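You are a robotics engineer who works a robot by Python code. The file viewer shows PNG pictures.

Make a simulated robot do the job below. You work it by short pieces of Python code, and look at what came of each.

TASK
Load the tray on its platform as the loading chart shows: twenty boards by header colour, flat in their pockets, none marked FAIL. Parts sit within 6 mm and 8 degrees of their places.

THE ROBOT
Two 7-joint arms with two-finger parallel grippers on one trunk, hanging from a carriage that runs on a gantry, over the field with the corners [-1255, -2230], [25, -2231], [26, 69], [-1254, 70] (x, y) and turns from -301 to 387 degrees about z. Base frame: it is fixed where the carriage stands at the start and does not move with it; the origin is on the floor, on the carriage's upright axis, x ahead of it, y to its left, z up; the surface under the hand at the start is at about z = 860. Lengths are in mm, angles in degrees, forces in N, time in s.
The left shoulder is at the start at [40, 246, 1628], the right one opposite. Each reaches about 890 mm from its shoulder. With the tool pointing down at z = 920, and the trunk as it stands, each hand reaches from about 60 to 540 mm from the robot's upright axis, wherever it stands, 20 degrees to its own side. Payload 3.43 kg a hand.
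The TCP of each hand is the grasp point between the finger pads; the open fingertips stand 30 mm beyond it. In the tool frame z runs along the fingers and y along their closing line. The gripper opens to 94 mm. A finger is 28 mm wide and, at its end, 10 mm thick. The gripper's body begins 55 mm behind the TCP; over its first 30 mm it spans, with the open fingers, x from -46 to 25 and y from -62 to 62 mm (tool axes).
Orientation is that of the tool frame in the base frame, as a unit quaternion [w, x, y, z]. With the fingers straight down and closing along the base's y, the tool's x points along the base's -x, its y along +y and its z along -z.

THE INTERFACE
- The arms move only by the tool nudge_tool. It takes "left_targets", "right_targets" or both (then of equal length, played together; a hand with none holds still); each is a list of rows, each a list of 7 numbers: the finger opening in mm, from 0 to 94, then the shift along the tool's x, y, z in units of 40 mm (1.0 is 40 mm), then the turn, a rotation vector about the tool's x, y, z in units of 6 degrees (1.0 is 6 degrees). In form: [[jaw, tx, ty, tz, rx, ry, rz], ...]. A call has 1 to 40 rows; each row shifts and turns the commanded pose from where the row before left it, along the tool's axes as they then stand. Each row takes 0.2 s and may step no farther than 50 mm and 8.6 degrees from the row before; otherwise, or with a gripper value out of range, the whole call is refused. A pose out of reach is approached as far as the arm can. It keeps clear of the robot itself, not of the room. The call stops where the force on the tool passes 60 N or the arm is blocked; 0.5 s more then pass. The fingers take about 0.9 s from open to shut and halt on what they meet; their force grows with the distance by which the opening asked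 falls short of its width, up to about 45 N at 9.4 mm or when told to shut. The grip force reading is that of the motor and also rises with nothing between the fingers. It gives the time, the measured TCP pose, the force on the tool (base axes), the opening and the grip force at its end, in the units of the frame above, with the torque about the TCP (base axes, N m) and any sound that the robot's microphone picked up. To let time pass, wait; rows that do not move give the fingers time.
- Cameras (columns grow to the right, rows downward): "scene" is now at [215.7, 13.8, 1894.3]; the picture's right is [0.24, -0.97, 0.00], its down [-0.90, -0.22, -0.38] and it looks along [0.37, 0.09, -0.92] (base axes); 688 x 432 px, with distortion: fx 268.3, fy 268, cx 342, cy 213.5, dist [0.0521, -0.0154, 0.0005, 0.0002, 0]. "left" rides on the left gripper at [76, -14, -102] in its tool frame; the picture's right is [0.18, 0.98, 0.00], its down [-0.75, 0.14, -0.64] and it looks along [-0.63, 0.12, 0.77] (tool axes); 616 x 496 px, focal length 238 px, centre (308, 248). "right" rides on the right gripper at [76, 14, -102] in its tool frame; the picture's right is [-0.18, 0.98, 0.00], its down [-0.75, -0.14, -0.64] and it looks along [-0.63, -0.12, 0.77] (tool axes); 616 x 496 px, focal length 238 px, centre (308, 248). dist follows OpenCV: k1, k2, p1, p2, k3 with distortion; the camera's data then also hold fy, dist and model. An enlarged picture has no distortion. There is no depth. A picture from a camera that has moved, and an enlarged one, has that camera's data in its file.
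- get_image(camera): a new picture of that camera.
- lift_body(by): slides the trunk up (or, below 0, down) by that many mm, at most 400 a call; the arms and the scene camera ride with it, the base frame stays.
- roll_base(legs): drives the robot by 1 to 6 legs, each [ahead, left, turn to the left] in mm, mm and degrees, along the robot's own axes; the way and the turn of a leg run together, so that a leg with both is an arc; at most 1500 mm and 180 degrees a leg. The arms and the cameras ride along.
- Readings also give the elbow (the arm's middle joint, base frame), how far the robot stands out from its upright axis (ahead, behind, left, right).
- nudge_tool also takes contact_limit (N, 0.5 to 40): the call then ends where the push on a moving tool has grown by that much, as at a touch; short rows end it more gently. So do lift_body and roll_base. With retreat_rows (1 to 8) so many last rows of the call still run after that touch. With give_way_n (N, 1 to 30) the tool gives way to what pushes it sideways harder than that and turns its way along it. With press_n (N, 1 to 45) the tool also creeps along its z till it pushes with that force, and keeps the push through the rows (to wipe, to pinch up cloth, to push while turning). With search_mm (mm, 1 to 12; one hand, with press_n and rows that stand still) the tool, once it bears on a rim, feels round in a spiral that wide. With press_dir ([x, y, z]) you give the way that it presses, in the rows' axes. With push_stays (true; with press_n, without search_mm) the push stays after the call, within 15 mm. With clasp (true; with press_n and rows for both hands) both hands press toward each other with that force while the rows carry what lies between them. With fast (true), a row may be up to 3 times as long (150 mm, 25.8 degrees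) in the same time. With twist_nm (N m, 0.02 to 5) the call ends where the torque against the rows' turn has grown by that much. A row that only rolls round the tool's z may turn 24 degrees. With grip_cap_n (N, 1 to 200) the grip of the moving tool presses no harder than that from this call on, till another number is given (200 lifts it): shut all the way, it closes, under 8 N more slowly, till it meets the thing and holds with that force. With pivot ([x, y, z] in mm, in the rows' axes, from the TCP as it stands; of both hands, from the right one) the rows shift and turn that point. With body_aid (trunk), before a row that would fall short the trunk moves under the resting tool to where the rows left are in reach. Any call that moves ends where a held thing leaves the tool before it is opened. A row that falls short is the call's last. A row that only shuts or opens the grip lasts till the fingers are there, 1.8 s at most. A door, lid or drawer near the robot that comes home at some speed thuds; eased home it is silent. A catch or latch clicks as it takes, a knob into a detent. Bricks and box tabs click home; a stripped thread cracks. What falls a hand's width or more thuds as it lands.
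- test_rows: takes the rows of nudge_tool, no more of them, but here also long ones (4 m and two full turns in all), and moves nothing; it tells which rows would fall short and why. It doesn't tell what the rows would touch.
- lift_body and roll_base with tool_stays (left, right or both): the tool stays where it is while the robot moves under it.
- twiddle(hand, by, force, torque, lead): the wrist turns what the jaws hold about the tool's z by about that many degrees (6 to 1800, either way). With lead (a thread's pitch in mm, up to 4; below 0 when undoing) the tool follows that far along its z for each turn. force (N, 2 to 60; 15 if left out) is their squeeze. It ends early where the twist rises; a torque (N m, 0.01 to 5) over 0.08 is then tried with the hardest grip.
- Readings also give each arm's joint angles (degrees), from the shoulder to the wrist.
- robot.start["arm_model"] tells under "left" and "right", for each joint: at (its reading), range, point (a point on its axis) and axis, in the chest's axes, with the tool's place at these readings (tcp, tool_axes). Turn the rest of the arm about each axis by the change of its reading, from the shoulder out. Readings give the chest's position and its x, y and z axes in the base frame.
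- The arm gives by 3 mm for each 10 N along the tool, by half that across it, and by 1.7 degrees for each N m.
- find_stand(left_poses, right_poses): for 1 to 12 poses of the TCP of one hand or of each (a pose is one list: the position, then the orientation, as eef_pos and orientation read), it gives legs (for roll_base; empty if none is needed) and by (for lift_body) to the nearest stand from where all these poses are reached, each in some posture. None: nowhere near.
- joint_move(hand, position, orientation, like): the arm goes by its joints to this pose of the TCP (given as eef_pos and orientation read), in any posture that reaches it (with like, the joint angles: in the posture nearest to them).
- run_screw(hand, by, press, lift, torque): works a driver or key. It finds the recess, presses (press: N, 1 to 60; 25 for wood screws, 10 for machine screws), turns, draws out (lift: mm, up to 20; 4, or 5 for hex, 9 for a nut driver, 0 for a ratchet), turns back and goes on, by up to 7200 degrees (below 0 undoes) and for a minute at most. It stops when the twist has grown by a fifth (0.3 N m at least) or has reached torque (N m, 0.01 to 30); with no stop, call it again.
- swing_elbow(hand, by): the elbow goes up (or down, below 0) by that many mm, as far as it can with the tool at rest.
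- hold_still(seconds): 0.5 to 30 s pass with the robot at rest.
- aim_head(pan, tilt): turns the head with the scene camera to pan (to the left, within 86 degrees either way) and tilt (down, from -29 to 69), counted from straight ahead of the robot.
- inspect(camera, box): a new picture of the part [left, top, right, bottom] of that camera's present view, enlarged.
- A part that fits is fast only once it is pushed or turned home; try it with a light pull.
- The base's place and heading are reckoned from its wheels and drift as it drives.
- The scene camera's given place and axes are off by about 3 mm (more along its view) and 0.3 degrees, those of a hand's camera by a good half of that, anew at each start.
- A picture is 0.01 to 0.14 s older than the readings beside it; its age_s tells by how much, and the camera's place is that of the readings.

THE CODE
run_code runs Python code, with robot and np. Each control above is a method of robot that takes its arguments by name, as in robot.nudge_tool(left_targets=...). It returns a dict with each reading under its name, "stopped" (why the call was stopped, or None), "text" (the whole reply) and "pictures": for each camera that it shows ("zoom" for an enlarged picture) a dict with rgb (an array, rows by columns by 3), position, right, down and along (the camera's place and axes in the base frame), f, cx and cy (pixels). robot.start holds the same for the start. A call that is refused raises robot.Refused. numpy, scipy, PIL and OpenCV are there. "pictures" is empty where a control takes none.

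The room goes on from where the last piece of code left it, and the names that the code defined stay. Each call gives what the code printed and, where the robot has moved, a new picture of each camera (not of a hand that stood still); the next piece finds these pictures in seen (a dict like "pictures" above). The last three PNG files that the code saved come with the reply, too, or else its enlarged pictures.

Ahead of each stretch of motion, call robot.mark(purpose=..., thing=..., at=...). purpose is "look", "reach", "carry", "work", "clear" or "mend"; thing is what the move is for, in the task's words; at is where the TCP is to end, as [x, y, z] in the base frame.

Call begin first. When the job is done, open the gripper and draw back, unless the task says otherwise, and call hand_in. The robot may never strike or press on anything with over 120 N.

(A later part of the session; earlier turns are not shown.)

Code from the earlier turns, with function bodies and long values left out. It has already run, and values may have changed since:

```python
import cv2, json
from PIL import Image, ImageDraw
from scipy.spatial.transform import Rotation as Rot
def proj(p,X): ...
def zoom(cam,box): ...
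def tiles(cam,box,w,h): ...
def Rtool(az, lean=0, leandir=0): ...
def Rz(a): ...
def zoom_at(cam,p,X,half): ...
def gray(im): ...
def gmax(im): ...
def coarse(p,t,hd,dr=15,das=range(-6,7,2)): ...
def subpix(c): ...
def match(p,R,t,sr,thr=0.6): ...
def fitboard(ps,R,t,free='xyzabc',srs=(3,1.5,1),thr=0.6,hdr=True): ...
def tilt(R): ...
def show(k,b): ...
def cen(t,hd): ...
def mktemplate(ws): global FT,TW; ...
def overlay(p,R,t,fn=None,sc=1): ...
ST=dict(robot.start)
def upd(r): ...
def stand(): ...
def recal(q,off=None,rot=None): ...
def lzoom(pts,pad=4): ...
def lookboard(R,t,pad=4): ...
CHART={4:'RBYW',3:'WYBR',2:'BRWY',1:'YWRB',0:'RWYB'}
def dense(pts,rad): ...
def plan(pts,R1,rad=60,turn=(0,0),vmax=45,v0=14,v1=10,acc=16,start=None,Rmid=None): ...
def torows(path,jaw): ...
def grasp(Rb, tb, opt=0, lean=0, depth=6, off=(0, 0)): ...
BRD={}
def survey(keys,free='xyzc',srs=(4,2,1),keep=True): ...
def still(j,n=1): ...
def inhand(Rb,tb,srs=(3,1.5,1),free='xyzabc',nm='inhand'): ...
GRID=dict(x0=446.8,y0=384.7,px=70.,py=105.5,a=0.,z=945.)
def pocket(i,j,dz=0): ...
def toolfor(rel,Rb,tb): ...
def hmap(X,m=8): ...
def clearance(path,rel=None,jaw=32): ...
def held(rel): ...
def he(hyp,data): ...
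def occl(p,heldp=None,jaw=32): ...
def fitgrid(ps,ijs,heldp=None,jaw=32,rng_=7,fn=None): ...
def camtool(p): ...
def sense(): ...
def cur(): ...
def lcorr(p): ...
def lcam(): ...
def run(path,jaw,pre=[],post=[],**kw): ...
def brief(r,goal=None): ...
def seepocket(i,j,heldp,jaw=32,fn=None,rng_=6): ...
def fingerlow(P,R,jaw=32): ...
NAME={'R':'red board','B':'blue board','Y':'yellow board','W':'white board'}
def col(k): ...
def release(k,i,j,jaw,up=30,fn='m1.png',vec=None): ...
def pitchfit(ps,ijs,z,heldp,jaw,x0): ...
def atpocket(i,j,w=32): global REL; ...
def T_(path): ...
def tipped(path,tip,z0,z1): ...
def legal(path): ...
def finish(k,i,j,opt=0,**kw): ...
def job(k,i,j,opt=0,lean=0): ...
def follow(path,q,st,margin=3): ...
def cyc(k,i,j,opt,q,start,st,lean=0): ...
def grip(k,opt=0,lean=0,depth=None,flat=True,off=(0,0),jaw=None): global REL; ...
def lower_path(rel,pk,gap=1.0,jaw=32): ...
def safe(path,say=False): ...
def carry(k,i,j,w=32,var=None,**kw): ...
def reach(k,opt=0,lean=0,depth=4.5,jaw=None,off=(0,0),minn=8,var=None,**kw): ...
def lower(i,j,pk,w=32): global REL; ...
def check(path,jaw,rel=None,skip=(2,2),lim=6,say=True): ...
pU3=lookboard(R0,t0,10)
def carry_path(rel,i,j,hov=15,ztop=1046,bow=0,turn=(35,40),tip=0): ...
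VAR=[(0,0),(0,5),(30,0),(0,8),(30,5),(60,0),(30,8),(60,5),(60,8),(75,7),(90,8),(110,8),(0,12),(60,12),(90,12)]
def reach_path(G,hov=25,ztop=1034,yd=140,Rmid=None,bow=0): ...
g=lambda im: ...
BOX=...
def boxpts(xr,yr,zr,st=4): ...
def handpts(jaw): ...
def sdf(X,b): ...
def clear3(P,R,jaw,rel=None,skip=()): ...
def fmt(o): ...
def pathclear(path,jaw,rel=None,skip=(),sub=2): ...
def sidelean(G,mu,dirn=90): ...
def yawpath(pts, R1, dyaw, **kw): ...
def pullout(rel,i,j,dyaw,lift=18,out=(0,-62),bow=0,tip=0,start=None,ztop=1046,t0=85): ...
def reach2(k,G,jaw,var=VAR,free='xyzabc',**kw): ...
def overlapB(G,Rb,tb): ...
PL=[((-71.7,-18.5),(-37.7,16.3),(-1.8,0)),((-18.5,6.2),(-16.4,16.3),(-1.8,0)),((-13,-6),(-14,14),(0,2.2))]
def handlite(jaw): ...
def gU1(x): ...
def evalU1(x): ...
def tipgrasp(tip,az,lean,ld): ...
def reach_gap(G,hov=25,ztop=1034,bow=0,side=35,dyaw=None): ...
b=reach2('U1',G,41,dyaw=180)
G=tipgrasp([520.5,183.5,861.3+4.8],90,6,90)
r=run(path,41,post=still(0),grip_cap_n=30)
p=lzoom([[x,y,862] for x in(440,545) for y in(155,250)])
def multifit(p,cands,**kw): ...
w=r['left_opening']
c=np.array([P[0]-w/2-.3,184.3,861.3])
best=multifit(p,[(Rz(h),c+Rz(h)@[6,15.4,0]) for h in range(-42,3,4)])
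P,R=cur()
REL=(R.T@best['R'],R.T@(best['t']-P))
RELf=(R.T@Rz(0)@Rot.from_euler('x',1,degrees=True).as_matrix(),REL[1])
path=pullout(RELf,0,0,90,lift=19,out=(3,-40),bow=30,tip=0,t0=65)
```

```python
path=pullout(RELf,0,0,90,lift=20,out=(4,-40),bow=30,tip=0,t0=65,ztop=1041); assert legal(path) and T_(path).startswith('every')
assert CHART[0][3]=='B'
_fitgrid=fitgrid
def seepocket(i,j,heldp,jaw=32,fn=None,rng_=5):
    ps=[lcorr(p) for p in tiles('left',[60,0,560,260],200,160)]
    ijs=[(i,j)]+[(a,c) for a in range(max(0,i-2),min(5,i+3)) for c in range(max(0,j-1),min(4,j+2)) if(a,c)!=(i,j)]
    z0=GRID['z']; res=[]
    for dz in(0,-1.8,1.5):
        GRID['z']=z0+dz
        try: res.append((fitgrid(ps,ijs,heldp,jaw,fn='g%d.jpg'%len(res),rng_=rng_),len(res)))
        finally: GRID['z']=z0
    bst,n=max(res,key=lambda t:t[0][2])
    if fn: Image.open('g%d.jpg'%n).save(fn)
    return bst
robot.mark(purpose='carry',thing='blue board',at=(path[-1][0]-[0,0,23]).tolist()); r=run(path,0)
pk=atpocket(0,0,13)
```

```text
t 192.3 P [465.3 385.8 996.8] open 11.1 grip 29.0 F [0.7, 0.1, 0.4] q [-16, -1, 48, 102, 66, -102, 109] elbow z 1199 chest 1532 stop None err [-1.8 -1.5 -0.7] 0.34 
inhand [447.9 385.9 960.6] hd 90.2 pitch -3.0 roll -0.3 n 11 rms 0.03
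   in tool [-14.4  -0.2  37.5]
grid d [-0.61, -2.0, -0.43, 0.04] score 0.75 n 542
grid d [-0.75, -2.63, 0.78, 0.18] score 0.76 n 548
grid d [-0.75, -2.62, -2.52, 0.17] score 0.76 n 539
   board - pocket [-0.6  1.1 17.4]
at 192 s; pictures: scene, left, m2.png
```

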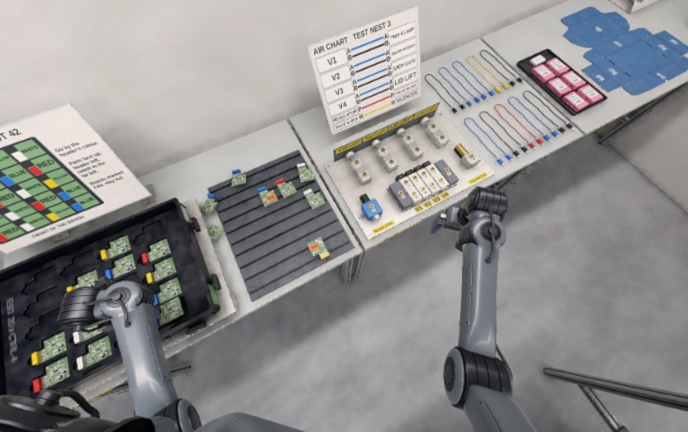

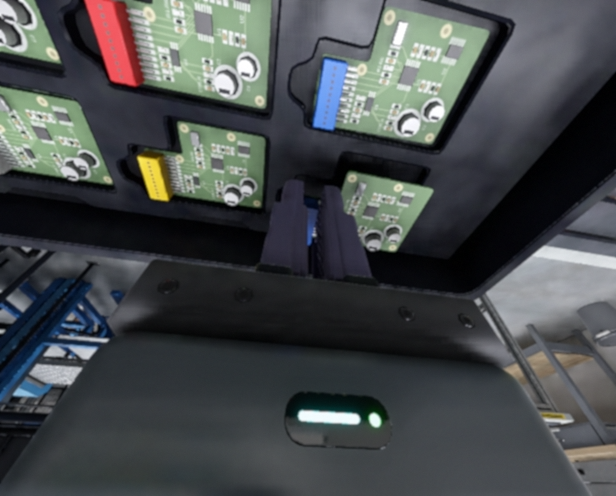

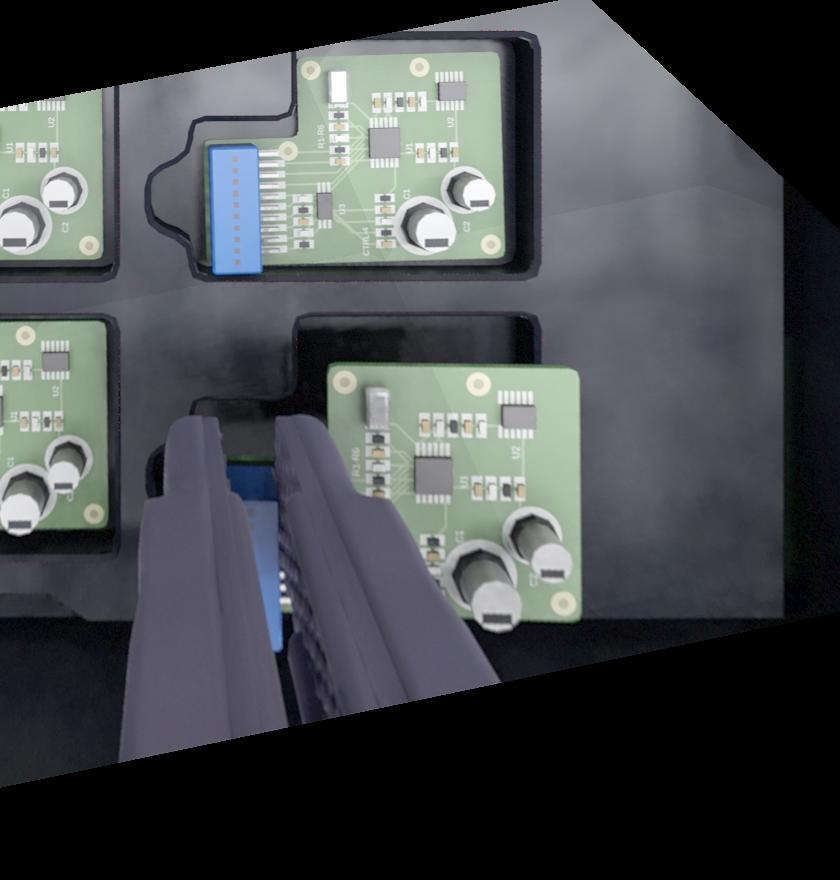

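```python
def lower(i,j,pk,w=32,wf=0.7):
    global REL
    assert pk[2]>0.45
    pr=pocket(i,j)[1]; assert np.abs(pk[1]-pr).max()<5
    pk=(Rz(90.1),wf*pk[1]+(1-wf)*pr)
    r=run(lower_path(REL,pk,jaw=w,gap=1.0),0)
    b=inhand(*held(REL)); REL=b['rel']; pk=seepocket(i,j,(b['R'],b['t']),w,fn='m2.png',rng_=3.5); d=b['t']-pk[1]; print('   in pocket',d,'yaw %.1f'%(b['hd']-90))
    return abs(d[0])<2.3 and abs(d[1])<2.3 and b['t'][2]<944 and abs(b['hd']-90)<2 and max(np.abs(tilt(b['R'])))<2.5
ok=lower(0,0,pk,13,.85); print(ok)
if ok: release('U1',0,0,21,up=22)
```

```text
board above floor at release 5.1
t 193.3 P [467.5 383.3 976.6] open 11.1 grip 28.8 F [0.1, -0.4, -0.1] q [-14, -2, 47, 99, 66, -96, 109] elbow z 1197 chest 1532 stop None err [1.3 0.2 0.3] 0.47 
inhand [449.8 385.6 940.4] hd 89.9 pitch 0.4 roll -0.0 n 11 rms 0.02
   in tool [-14.5  -0.1  37.7]
grid d [-0.53, -1.36, -0.37, -0.04] score 0.66 n 485
grid d [-1.31, -2.62, 0.3, 0.03] score 0.70 n 485
grid d [-0.7, 0.45, -2.04, -0.09] score 0.64 n 507
   in pocket [ 1.8  0.9 -2.3] yaw -0.1
True
t 194.8 P [467.6 384.1 999.2] open 21.1 grip 0.1 F [0.1, 0.3, 0.3] q [-19, 1, 43, 103, 67, -102, 114] elbow z 1206 chest 1532 stop None err [0.1 0.8 0.6] 0.19 
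seated [449.4 385.7 935.4] hd 89.6 pitch -0.3 roll -0.4 n 13 rms 0.06
grid d [-0.67, -1.45, -0.38, -0.27] score 0.72 n 501
grid d [-0.94, -2.18, 0.57, -0.17] score 0.76 n 480
grid d [-0.93, -2.17, -2.71, -0.17] score 0.75 n 503
   off [ 1.   0.5 -7.6] yaw -0.4
at 195 s; pictures: scene, left, m2.png, m1.png
```

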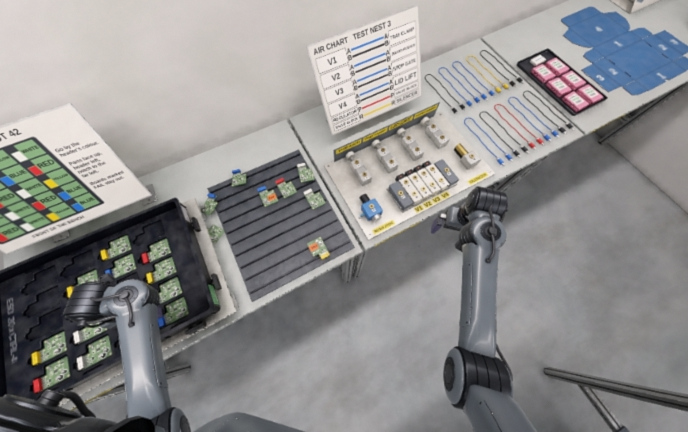

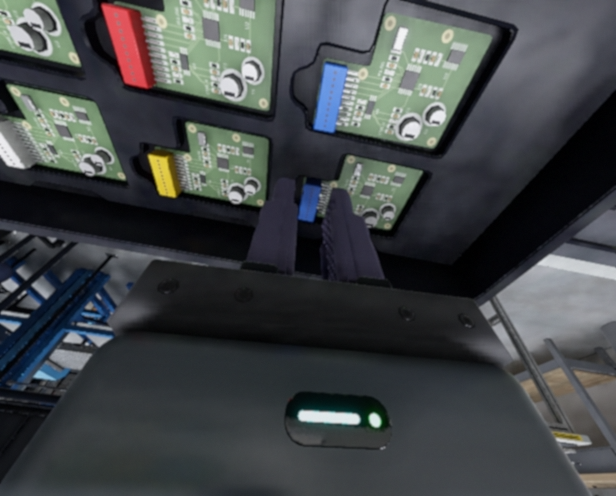

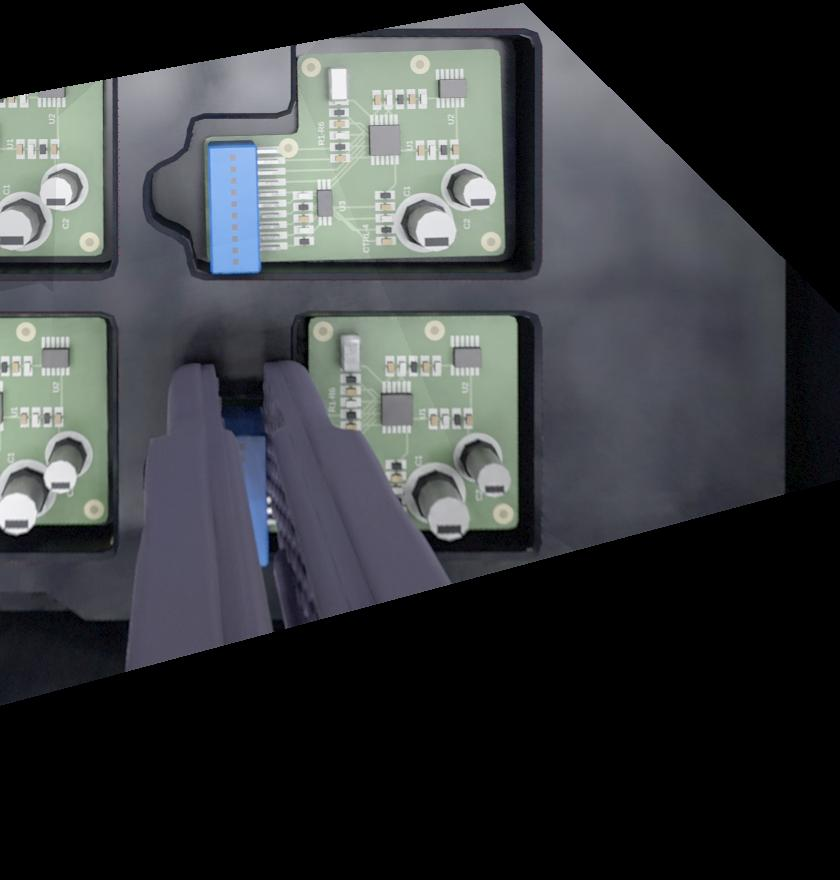

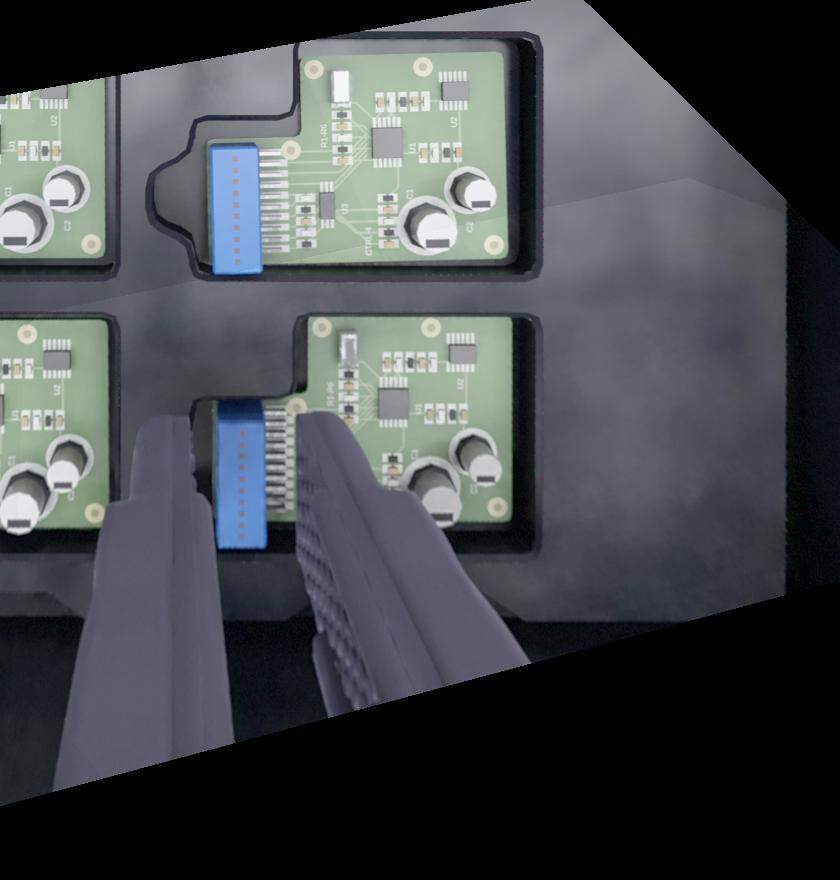

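```python
bb=fitboard([pU3],BRD['U3'][0],BRD['U3'][1]+[0,-.2,-1.4],srs=(3,1.5,1)); show('U3',bb)
for nm,(u,v),uv in(('small',(-61.8,-1.9),(833/2-.5,558/2-.5)),('big',(-50.8,7.1),(838/2-.5,641/2-.5))):
    ws_=np.arange(5,12,.05); e=[np.linalg.norm(proj(pU3,bb['t']+bb['R']@[u,v,w])-uv) for w in ws_]; print(nm,ws_[np.argmin(e)],min(e))
Rb,tb=BRD['U3']; print(tb,tb+Rb@[-61.8,-1.9,8])
def capeval(G,jaw,Rb,tb):
    F,B=handlite(jaw); F=F@G[1].T+G[0]; B=B@G[1].T+G[0]
    c1=min(sdf(F,BOX[n]).min() for n in('plat','mat','table','rib5','rib4')); c2=sdf(B,BOX['wallR']).min()
    Fb=(F-tb)@Rb; c3=sdf(Fb,PL[0]).min()
    ax=(np.array([(-61.8,-1.9,w) for w in np.arange(0,8.01,.1)])@Rb.T+tb-G[0])@G[1]
    ov=(ax[:,2]<30.3).sum()*.1; edge=13.5+ax[-15,0]
    big=(np.array([(-50.8+5*np.cos(a),7.1+5*np.sin(a),8) for a in np.arange(0,6.28,.2)])@Rb.T+tb-G[0])@G[1]
    k=np.abs(big[:,1]-ax[-15,1])>3.5; cb=(-13.8-big[k,0]).min()
    return np.round([c1,c2,c3,ov,edge,cb],1).tolist()
C=tb+Rb@[-61.8,-1.9,6.5]; z0=(tb+Rb@[-61.8,-1.9,0])[2]
for az in(90,80,70):
  for ln in(2,4,6):
    for e in(4,5.5):
        d=np.array([np.cos(np.radians(az)),np.sin(np.radians(az)),0]); tip=C+d*(e-13.5); tip[2]=z0+4
        G=tipgrasp(tip,az,ln,90); c=capeval(G,16,Rb,tb); tip[2]-=c[2]-.7; G=tipgrasp(tip,az,ln,90); print(az,ln,e,tip,capeval(G,16,Rb,tb))
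```

```text
U3 [710.1 227.4 862. ] hd 31.8 pitch -0.2 roll -7.0 n 12 rms 0.15
small 7.449999999999991 0.09878997638249379
big 7.299999999999992 1.1252939617598159
[710.2 227.6 863.5] [658.1 194.3 871.7]
90 2 4 [658.2 184.7 868.8] [2.6, 2.3, 0.6, 3.0, 3.9, 4.3]
90 2 5.5 [658.2 186.2 868.7] [1.1, 0.8, 0.7, 3.1, 5.4, 2.8]
90 4 4 [658.2 184.7 869.3] [3.6, 5.4, 0.7, 2.1, 3.9, 4.4]
90 4 5.5 [658.2 186.2 869.2] [2.2, 3.9, 0.7, 2.4, 5.4, 2.9]
90 6 4 [658.2 184.7 869.3] [4.5, 8.5, 0.2, 1.8, 3.9, 4.4]
90 6 5.5 [658.2 186.2 869.4] [3.0, 7.0, 0.5, 1.9, 5.4, 2.9]
80 2 4 [656.6 184.8 868.9] [-1.2, -5.1, 0.7, 2.9, 3.9, 5.3]
80 2 5.5 [656.8 186.3 868.8] [-2.6, -6.4, 0.7, 3.0, 5.4, 3.9]
80 4 4 [656.6 184.8 869.3] [-0.1, -2.1, 0.5, 2.2, 3.9, 5.4]
80 4 5.5 [656.8 186.3 869.3] [-1.6, -3.5, 0.6, 2.3, 5.4, 3.9]
80 6 4 [656.6 184.8 869.4] [0.7, 1.1, 0.1, 1.7, 3.9, 5.4]
80 6 5.5 [656.8 186.3 869.3] [-0.5, -0.4, 0.1, 2.0, 5.4, 3.9]
70 2 4 [655.  185.2 868.9] [-2.9, -2.3, 0.7, 2.9, 3.9, 6.6]
70 2 5.5 [655.5 186.7 868.7] [-3.1, -0.9, 0.6, 3.2, 5.4, 5.1]
70 4 4 [655.  185.2 869.3] [-2.7, -5.9, 0.5, 2.2, 3.9, 6.6]
70 4 5.5 [655.5 186.7 869.4] [-2.8, -4.5, 0.7, 2.2, 5.4, 5.1]
70 6 4 [655.  185.2 869.2] [-2.6, -5.0, -0.2, 2.0, 3.9, 6.6]
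70 6 5.5 [655.5 186.7 869.3] [-3.3, -6.4, -0.0, 2.0, 5.4, 5.1]
at 195 s; pictures: none, as the robot has not moved
```

```python
def capgrasp(Rb,tb,e=4.5,gap=0.,jaw=15):
    C=tb+Rb@[-61.8,-1.9,6.]; tip=C+[0,e-13.5,-2]
    G=sidelean(tipgrasp(tip,90,3,90),3.5,0); F=(handlite(jaw)[0]@G[1].T+G[0]-tb)@Rb
    k=(F[:,0]>-71.7)&(F[:,1]>-37.7); dz=gap-F[k,2].min()
    return G[0]+[0,0,dz],G[1]
G=capgrasp(*BRD['U3']); print(G[0],capeval(G,15,*BRD['U3']),fmt(clear3(*G,15)))
def reach2(k,G,jaw,var=VAR,free='xyzabc',**kw):
    for bow,tip in var:
        path=reach_gap(G,bow=bow,**kw)
        if tip: path=tipped(path,tip,985,1032)
        if legal(path) and safe(path) and T_(path).startswith('every'): break
    else: safe(path,True); raise RuntimeError('no path')
    cl=min(v[0][0] for P,R in path[1:] for v in clear3(P,R,jaw).values()); print('bow',bow,'tip',tip,'rows',len(path)-1,'clear %.1f'%cl); assert cl>4
    robot.mark(purpose='reach',thing=NAME[col(k)],at=G[0].tolist()); r=run(path,jaw); assert r['stopped'] is None
    R0,t0=BRD[k]; p=lookboard(R0,t0,8); b=fitboard([p],R0,t0,free,srs=(5,3,1.5,1)); show(k,b)
    overlay(p,*((b['R'],b['t']) if b else BRD[k]),'m0.png',2); return b
b=reach2('U3',(G[0]+[0,-4,0],G[1]),15)
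```

```text
[656.4 183.6 897.3] [2.7, 3.4, 0.0, 4.3, 4.3, 4.0] finger plat 2.5,table 5.7 | body wallR 3.4,insert 15.4 | cam plat 97.3,rib5 98.2
bow 0 tip 0 rows 16 clear 6.7
t 198.4 P [656.6 178.5 922.1] open 14.8 grip 0.1 F [-0.5, 0.1, 0.0] q [10, 3, 33, 71, 26, -76, 74] elbow z 1204 chest 1532 stop None err [ 1.7  0.2 -0. ] 0.51 
U3 [710.7 226.8 863.2] hd 31.8 pitch -0.6 roll -7.3 n 10 rms 0.04
at 198 s; pictures: scene, left, m0.png
```

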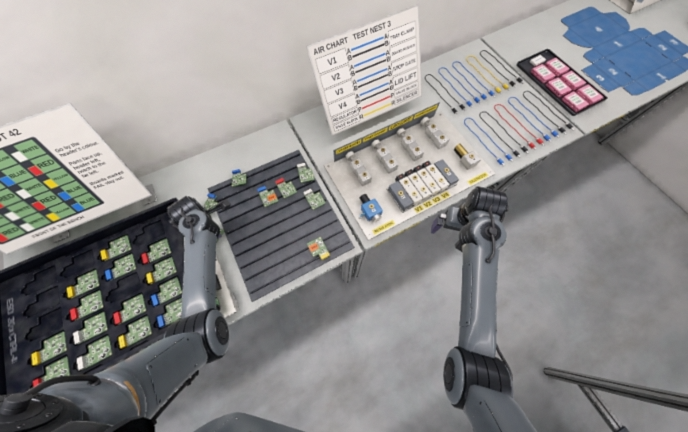

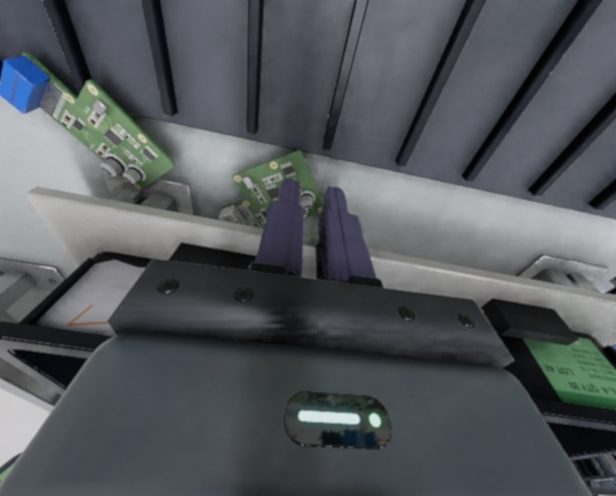

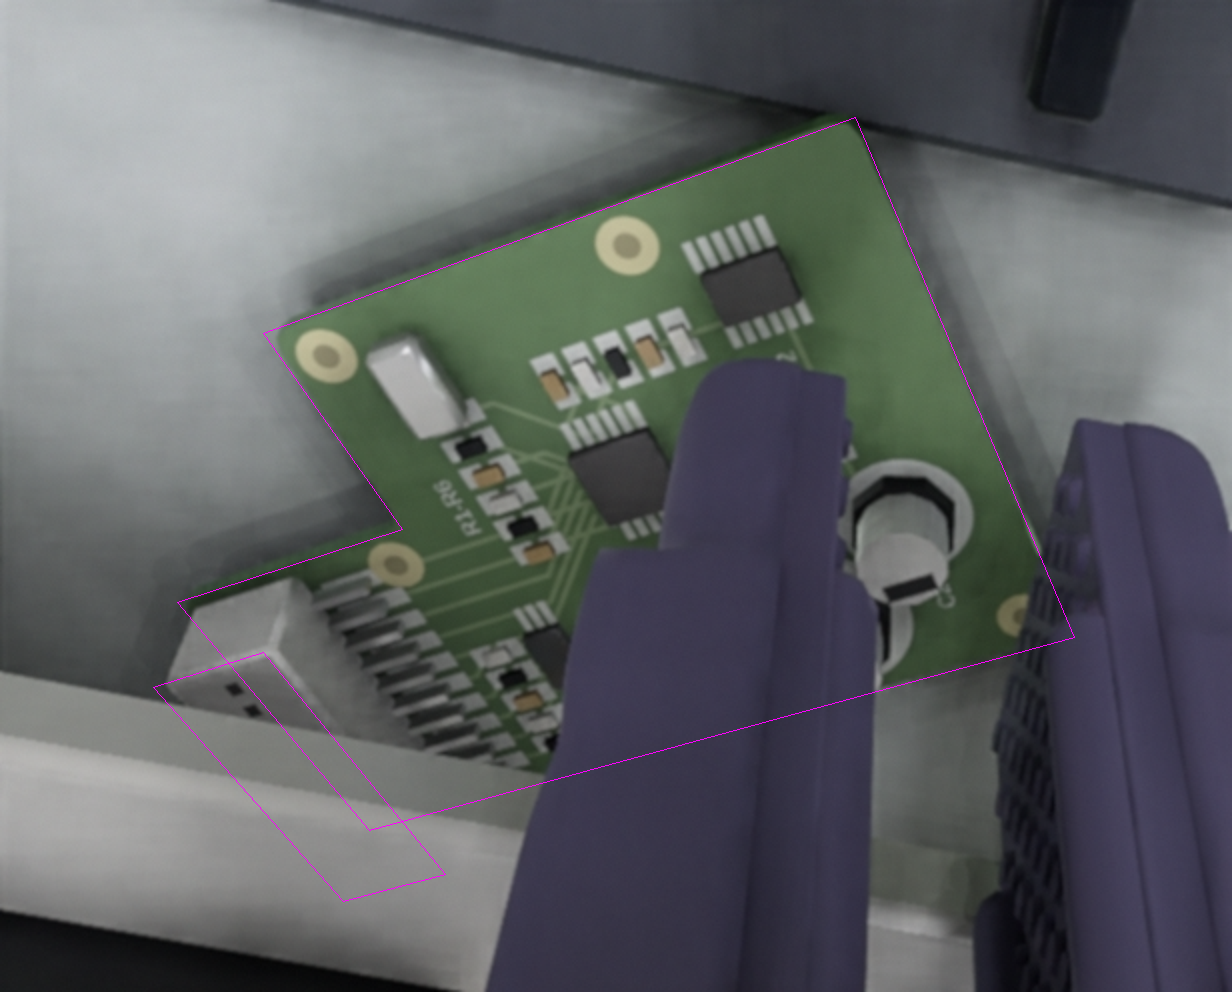

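```python
zc1=zoom('left',[0,240,160,370]); zc2=zoom('left',[490,310,616,420])
Image.fromarray(np.hstack([cv2.resize(zc1['rgb'],(616,500))[::-1,::-1],cv2.resize(zc2['rgb'],(616,500))[::-1,::-1]])).save('m1.png')
Rb=BRD['U3'][0]; c0=b['t']+b['R']@[-50,-15,0]; tb=c0-Rb@[-50,-15,0]; BRD['U3']=(Rb,tb); print(tb)
G=capgrasp(Rb,tb,e=4.8,gap=0)
robot.mark(purpose='reach',thing='white board',at=G[0].tolist())
path=plan([G[0]+[0,-.6,12],G[0]],G[1],rad=8,turn=(0,8),v0=8,v1=2,acc=1.2,vmax=5); print(len(path))
r=run(path,15,contact_limit=4)
b=inhand(Rb,tb,free='xyz'); overlay(b['p'],b['R'],b['t'],'m0.png',2); print(capeval(cur(),15,b['R'],b['t']))
P,R=cur(); print('can in tool',(b['t']+b['R']@[-61.8,-1.9,7.5]-P)@R)
```

```text
[710.8 226.8 863.8]
8
t 200.1 P [655.1 184.1 899.1] open 14.8 grip 0.0 F [-0.1, 1.4, 0.3] q [11, 3, 36, 66, 23, -71, 74] elbow z 1205 chest 1532 stop None err [-1.9  1.   1.6] 0.51 
inhand [710.4 227.7 863.2] hd 31.8 pitch -0.0 roll -7.0 n 10 rms 0.07
   in tool [-41.6 -52.7  41.8]
[2.0, 2.8, 2.4, 2.1, 4.8, 3.5]
can in tool [-8.9 -1.3 28.8]
at 200 s; pictures: scene, left, m1.png, m0.png
```

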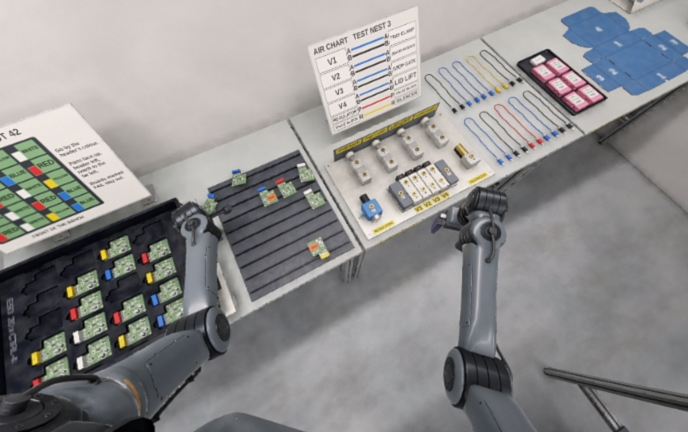

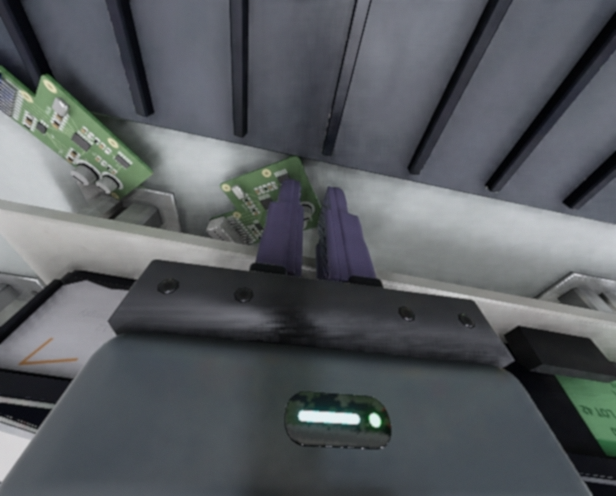

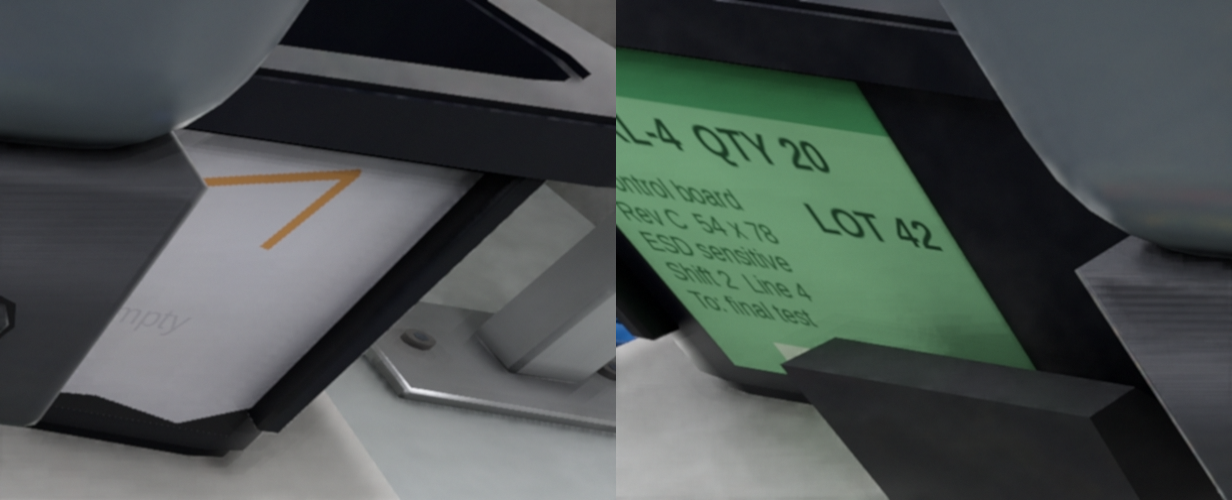

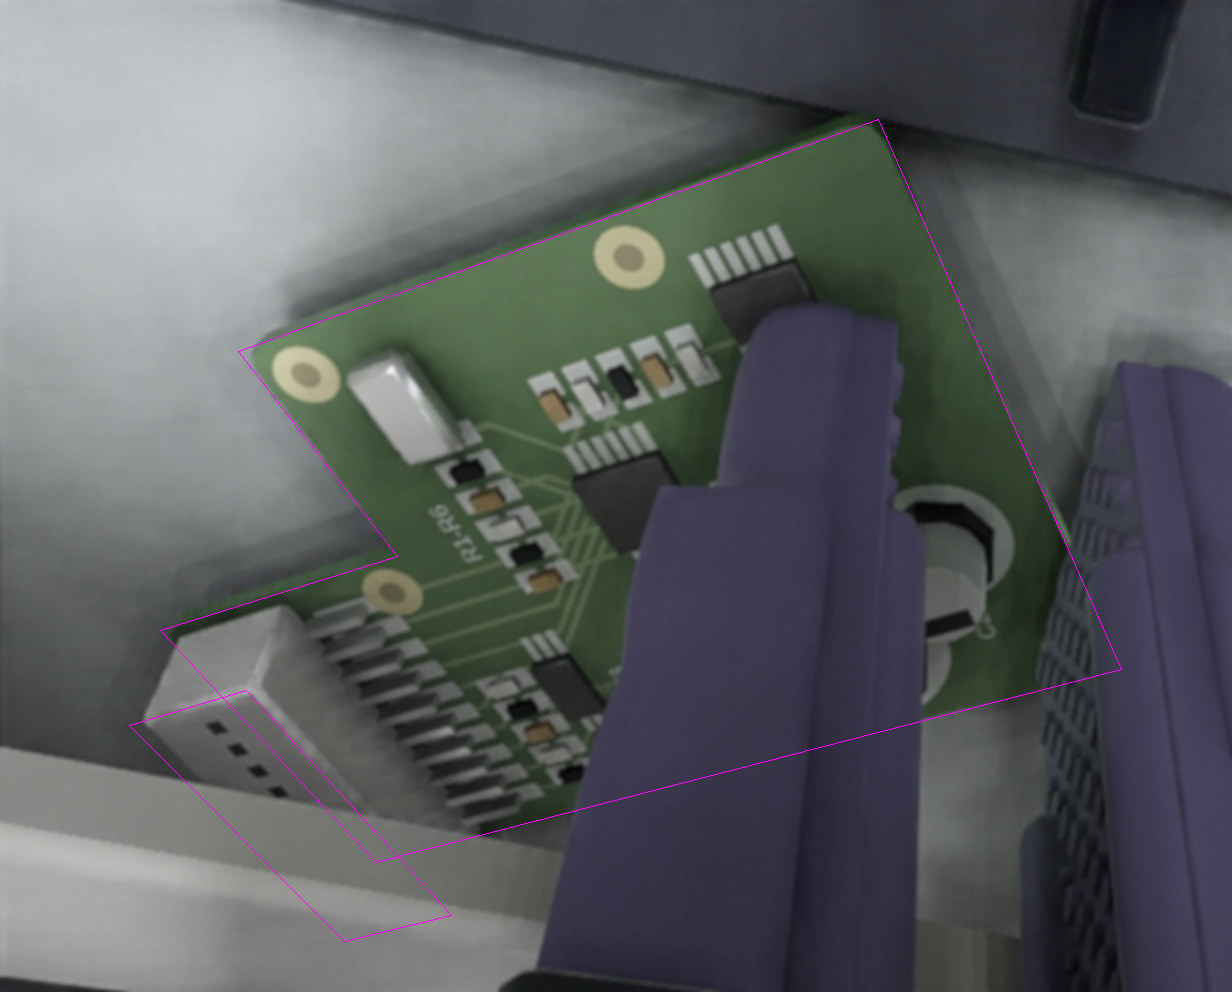

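```python
BRD['U3']=(b['R'],b['t']); P,R=cur()
path=[(P,R),(P+[.6,0,-1.3],R),(P+[1.1,0,-2.3],R),(P+[1.1,0,-3.0],R)]
r=run(path,15,contact_limit=4)
b=inhand(*BRD['U3'],free='xyz'); print(capeval(cur(),15,b['R'],b['t']))
P,R=cur(); cz=(b['t']+b['R']@[-61.8,-1.9,7.5]-P)@R; print('can in tool',cz)
if cz[2]<27.6 and cz[0]>-10.5:
    r=upd(robot.nudge_tool(left_targets=still(0),grip_cap_n=25)); sense(); brief(r)
    b=inhand(b['R'],b['t'],srs=(4,2,1)); P,R=cur(); print('can in tool',(b['t']+b['R']@[-61.8,-1.9,7.5]-P)@R)
overlay(b['p'],b['R'],b['t'],'m0.png',2);
```

```text
t 201.4 P [656.7 183.9 896.4] open 14.7 grip 0.0 F [-0.4, 0.8, 1.2] q [11, 3, 36, 65, 23, -71, 74] elbow z 1204 chest 1532 stop stopped in row 3 (left hand): the force on the tool changed by as much as was asked; the commanded pose now lies on the row's line, as far along as the tool got err [ 0.6 -0.2  0.3] 0.18 ["stopped in row 3 (left hand): the force on the tool changed by as much as was asked; the commanded pose now lies on the row's line, as far along as the tool got"]
inhand [711.8 227.4 862.3] hd 31.8 pitch -0.0 roll -7.0 n 10 rms 0.06
   in tool [-41.7 -52.6  39.8]
[2.5, 2.9, 0.5, 3.9, 4.8, 3.5]
can in tool [-8.8 -1.3 26.9]
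t 202.4 P [657.3 183.3 898.5] open 6.2 grip 37.7 F [-0.5, 0.1, 1.6] q [11, 3, 36, 65, 23, -71, 74] elbow z 1204 chest 1532 stop None 
inhand [713.2 222.4 864.4] hd 27.2 pitch -0.6 roll -7.2 n 11 rms 0.05
   in tool [-37.4 -53.4  39.6]
can in tool [-8.8  0.3 26.3]
at 202 s; pictures: scene, left, m0.png
```

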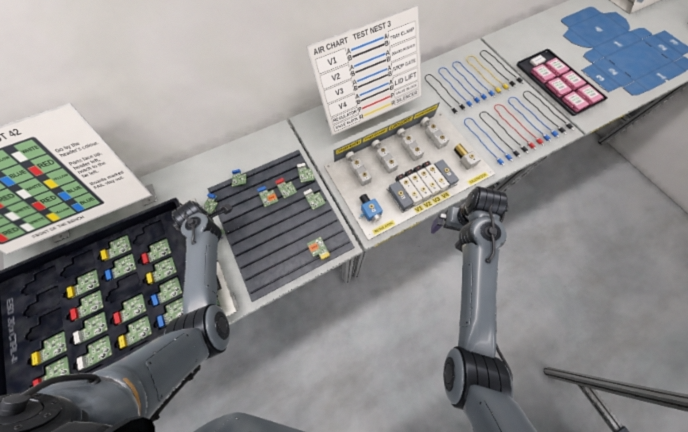

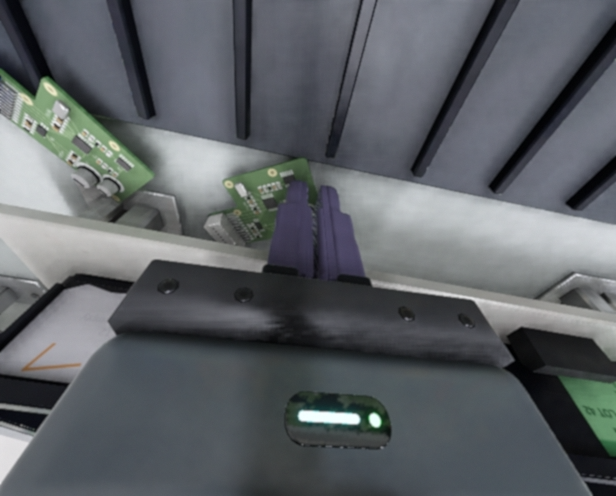

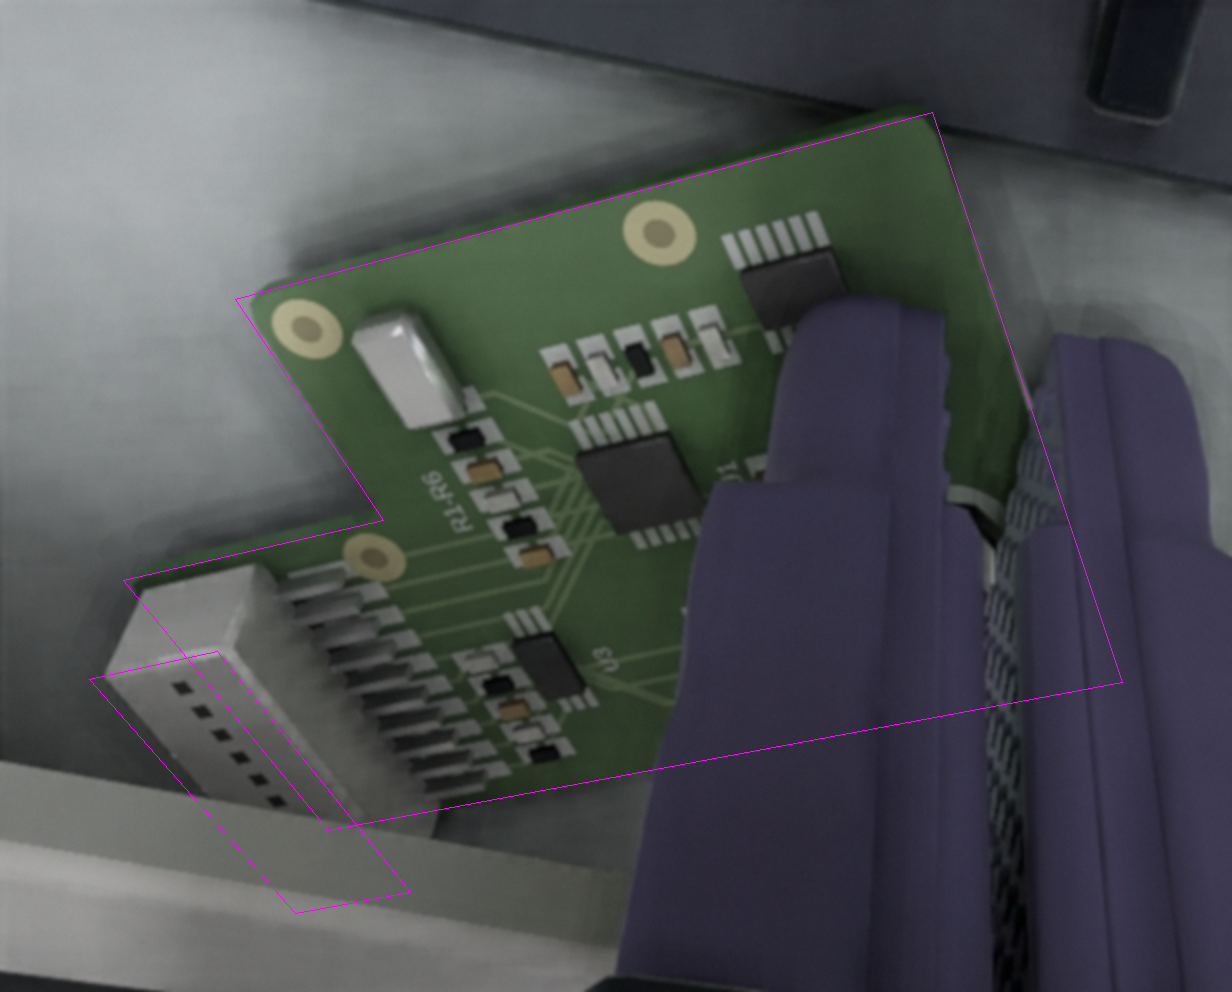

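```python
P,R=cur(); REL=b['rel']; hd3=b['hd']
c=b['t']+b['R']@[-61.8,-1.9,0]; Rl=Rz(hd3); c1=np.array([c[0],c[1]-4,880.5]); T=toolfor(REL,Rl,c1-Rl@[-61.8,-1.9,0])
path=plan([T[0]],T[1],v0=4,v1=4,acc=2,vmax=6); pathclear(path,7,REL)
robot.mark(purpose='carry',thing='white board',at=[657,90,910])
r=run(path,0)
b=inhand(*held(REL),srs=(6,4,2,1)); overlay(b['p'],b['R'],b['t'],'m0.png',2);
```

```text
1 [657.5 182.2 900.5] finger plat 3.2 | body wallR 4.3 | cam plat 99.5 | board table 2.2
   2 [657.9 180.5 903.5] finger plat 4.5 | body wallR 6.7 | cam rib5 100.4 | board table 5.3
   3 [658.3 178.3 907.5] finger plat 6.0 | body wallR 10.6 | cam rib5 100.3 | board rib5 7.9
   4 [658.7 176.6 910.5] finger plat 7.2 | body wallR 14.5 | cam rib5 100.4 | board rib5 7.9
   5 [658.9 175.5 912.5] finger plat 7.9 | body wallR 17.0 | cam rib5 100.9 | board plat 7.6
t 203.8 P [659.2 174.8 912. ] open 6.3 grip 36.7 F [-0.6, 0.4, -1.0] q [11, 8, 23, 63, 32, -76, 77] elbow z 1207 chest 1532 stop None err [ 0.3 -0.7 -0.5] 0.20 
inhand [713.4 218.1 879.9] hd 27.2 pitch 0.5 roll -0.1 n 12 rms 0.06
   in tool [-37.6 -53.5  39.8]
at 204 s; pictures: scene, left, m0.png
```

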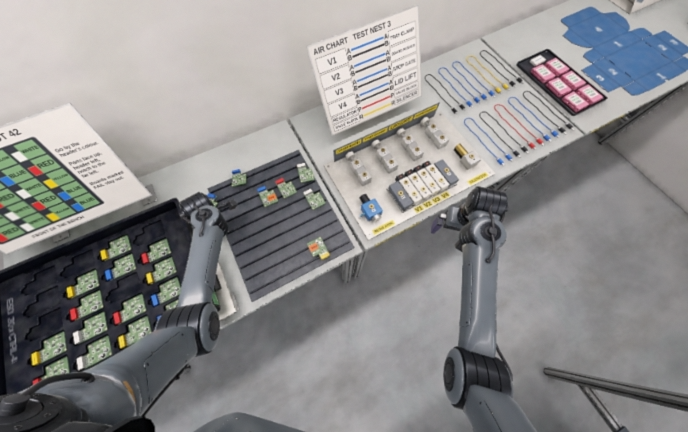

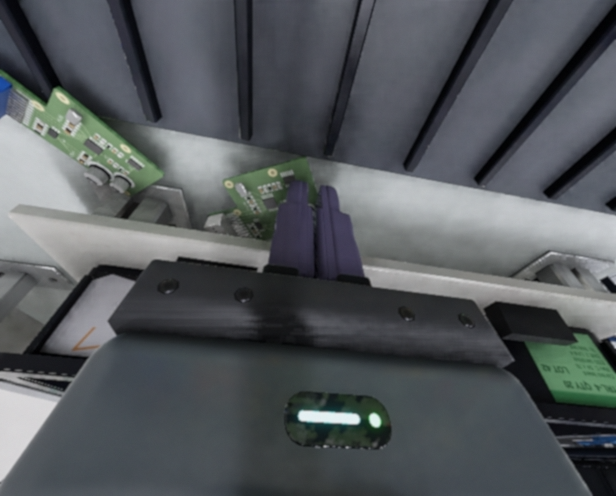

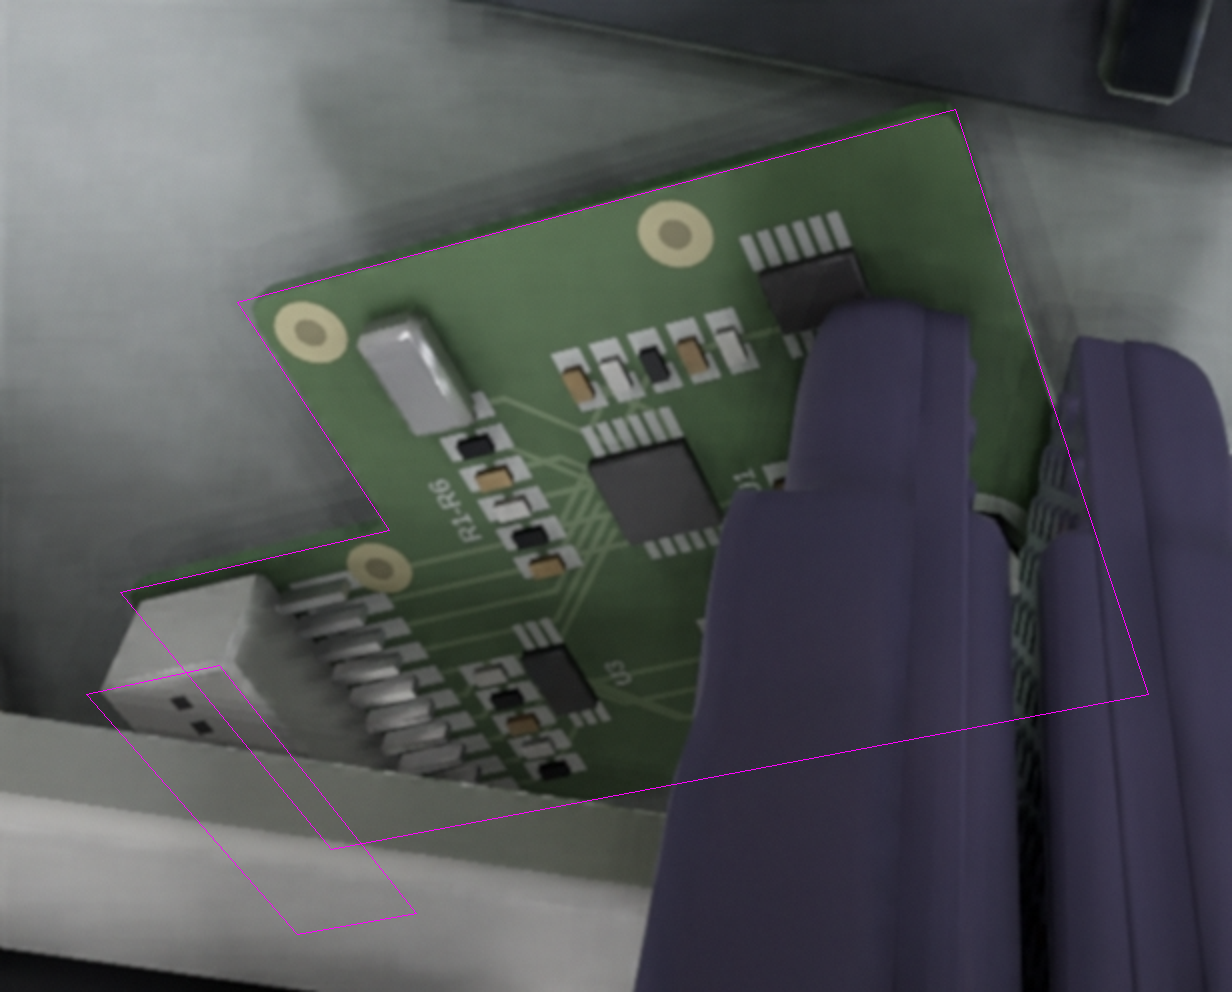

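```python
REL=b['rel']; P,R=cur()
T=toolfor(REL,Rz(hd3),np.array([712.5,128,875.6]))
path=plan([[P[0],P[1]-15,P[2]+1.5],[T[0][0],T[0][1]+6,P[2]+1.5],T[0]],T[1],rad=6,v0=6,v1=4,acc=4,vmax=22); pathclear(path,7,REL)
robot.mark(purpose='carry',thing='white board',at=T[0].tolist())
r=run(path,0)
b=inhand(*held(REL),srs=(6,4,2,1)); overlay(b['p'],b['R'],b['t'],'m0.png');
```

```text
1 [659.2 170.2 912.5] finger rib5 10.6 | body wallR 21.0 | cam rib5 101.0 | board rib5 7.0
   2 [659.2 162.2 913.2] finger rib5 7.3 | body wallR 27.3 | cam rib5 101.6 | board rib5 5.6
   3 [659.1 150.7 913.5] finger rib5 7.5 | body wallR 37.0 | cam rib5 102.1 | board rib5 5.5
   4 [658.9 135.7 913.5] finger rib5 7.7 | body wallR 50.3 | cam rib5 102.3 | board rib5 5.7
   5 [658.8 118.6 913.5] finger rib5 7.7 | body wallR 66.3 | cam rib5 102.4 | board rib5 5.7
   6 [658.6 104.5 913.5] finger rib5 7.7 | body wallR 81.9 | cam rib5 102.5 | board rib5 5.7
   7 [658.5  93.9 913.3] finger rib5 7.5 | body rib4 89.6 | cam rib5 102.3 | board rib5 5.5
   8 [658.5  87.5 910.6] finger rib5 4.8 | body rib4 86.9 | cam rib5 99.6 | board rib5 2.7
   9 [658.5  84.7 908.2] finger rib5 2.4 | body rib4 84.6 | cam rib5 97.3 | board rib5 0.4
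t 205.8 P [657.8  86.7 908.9] open 6.3 grip 36.9 F [-0.6, 0.8, 2.2] q [19, 5, 15, 54, 35, -75, 82] elbow z 1223 chest 1532 stop None err [-0.7  2.   0.7] 0.15 
inhand [711.7 130.  876.3] hd 27.2 pitch 0.0 roll -0.0 n 12 rms 0.05
   in tool [-37.6 -53.5  39.6]
at 206 s; pictures: scene, left, m0.png
```

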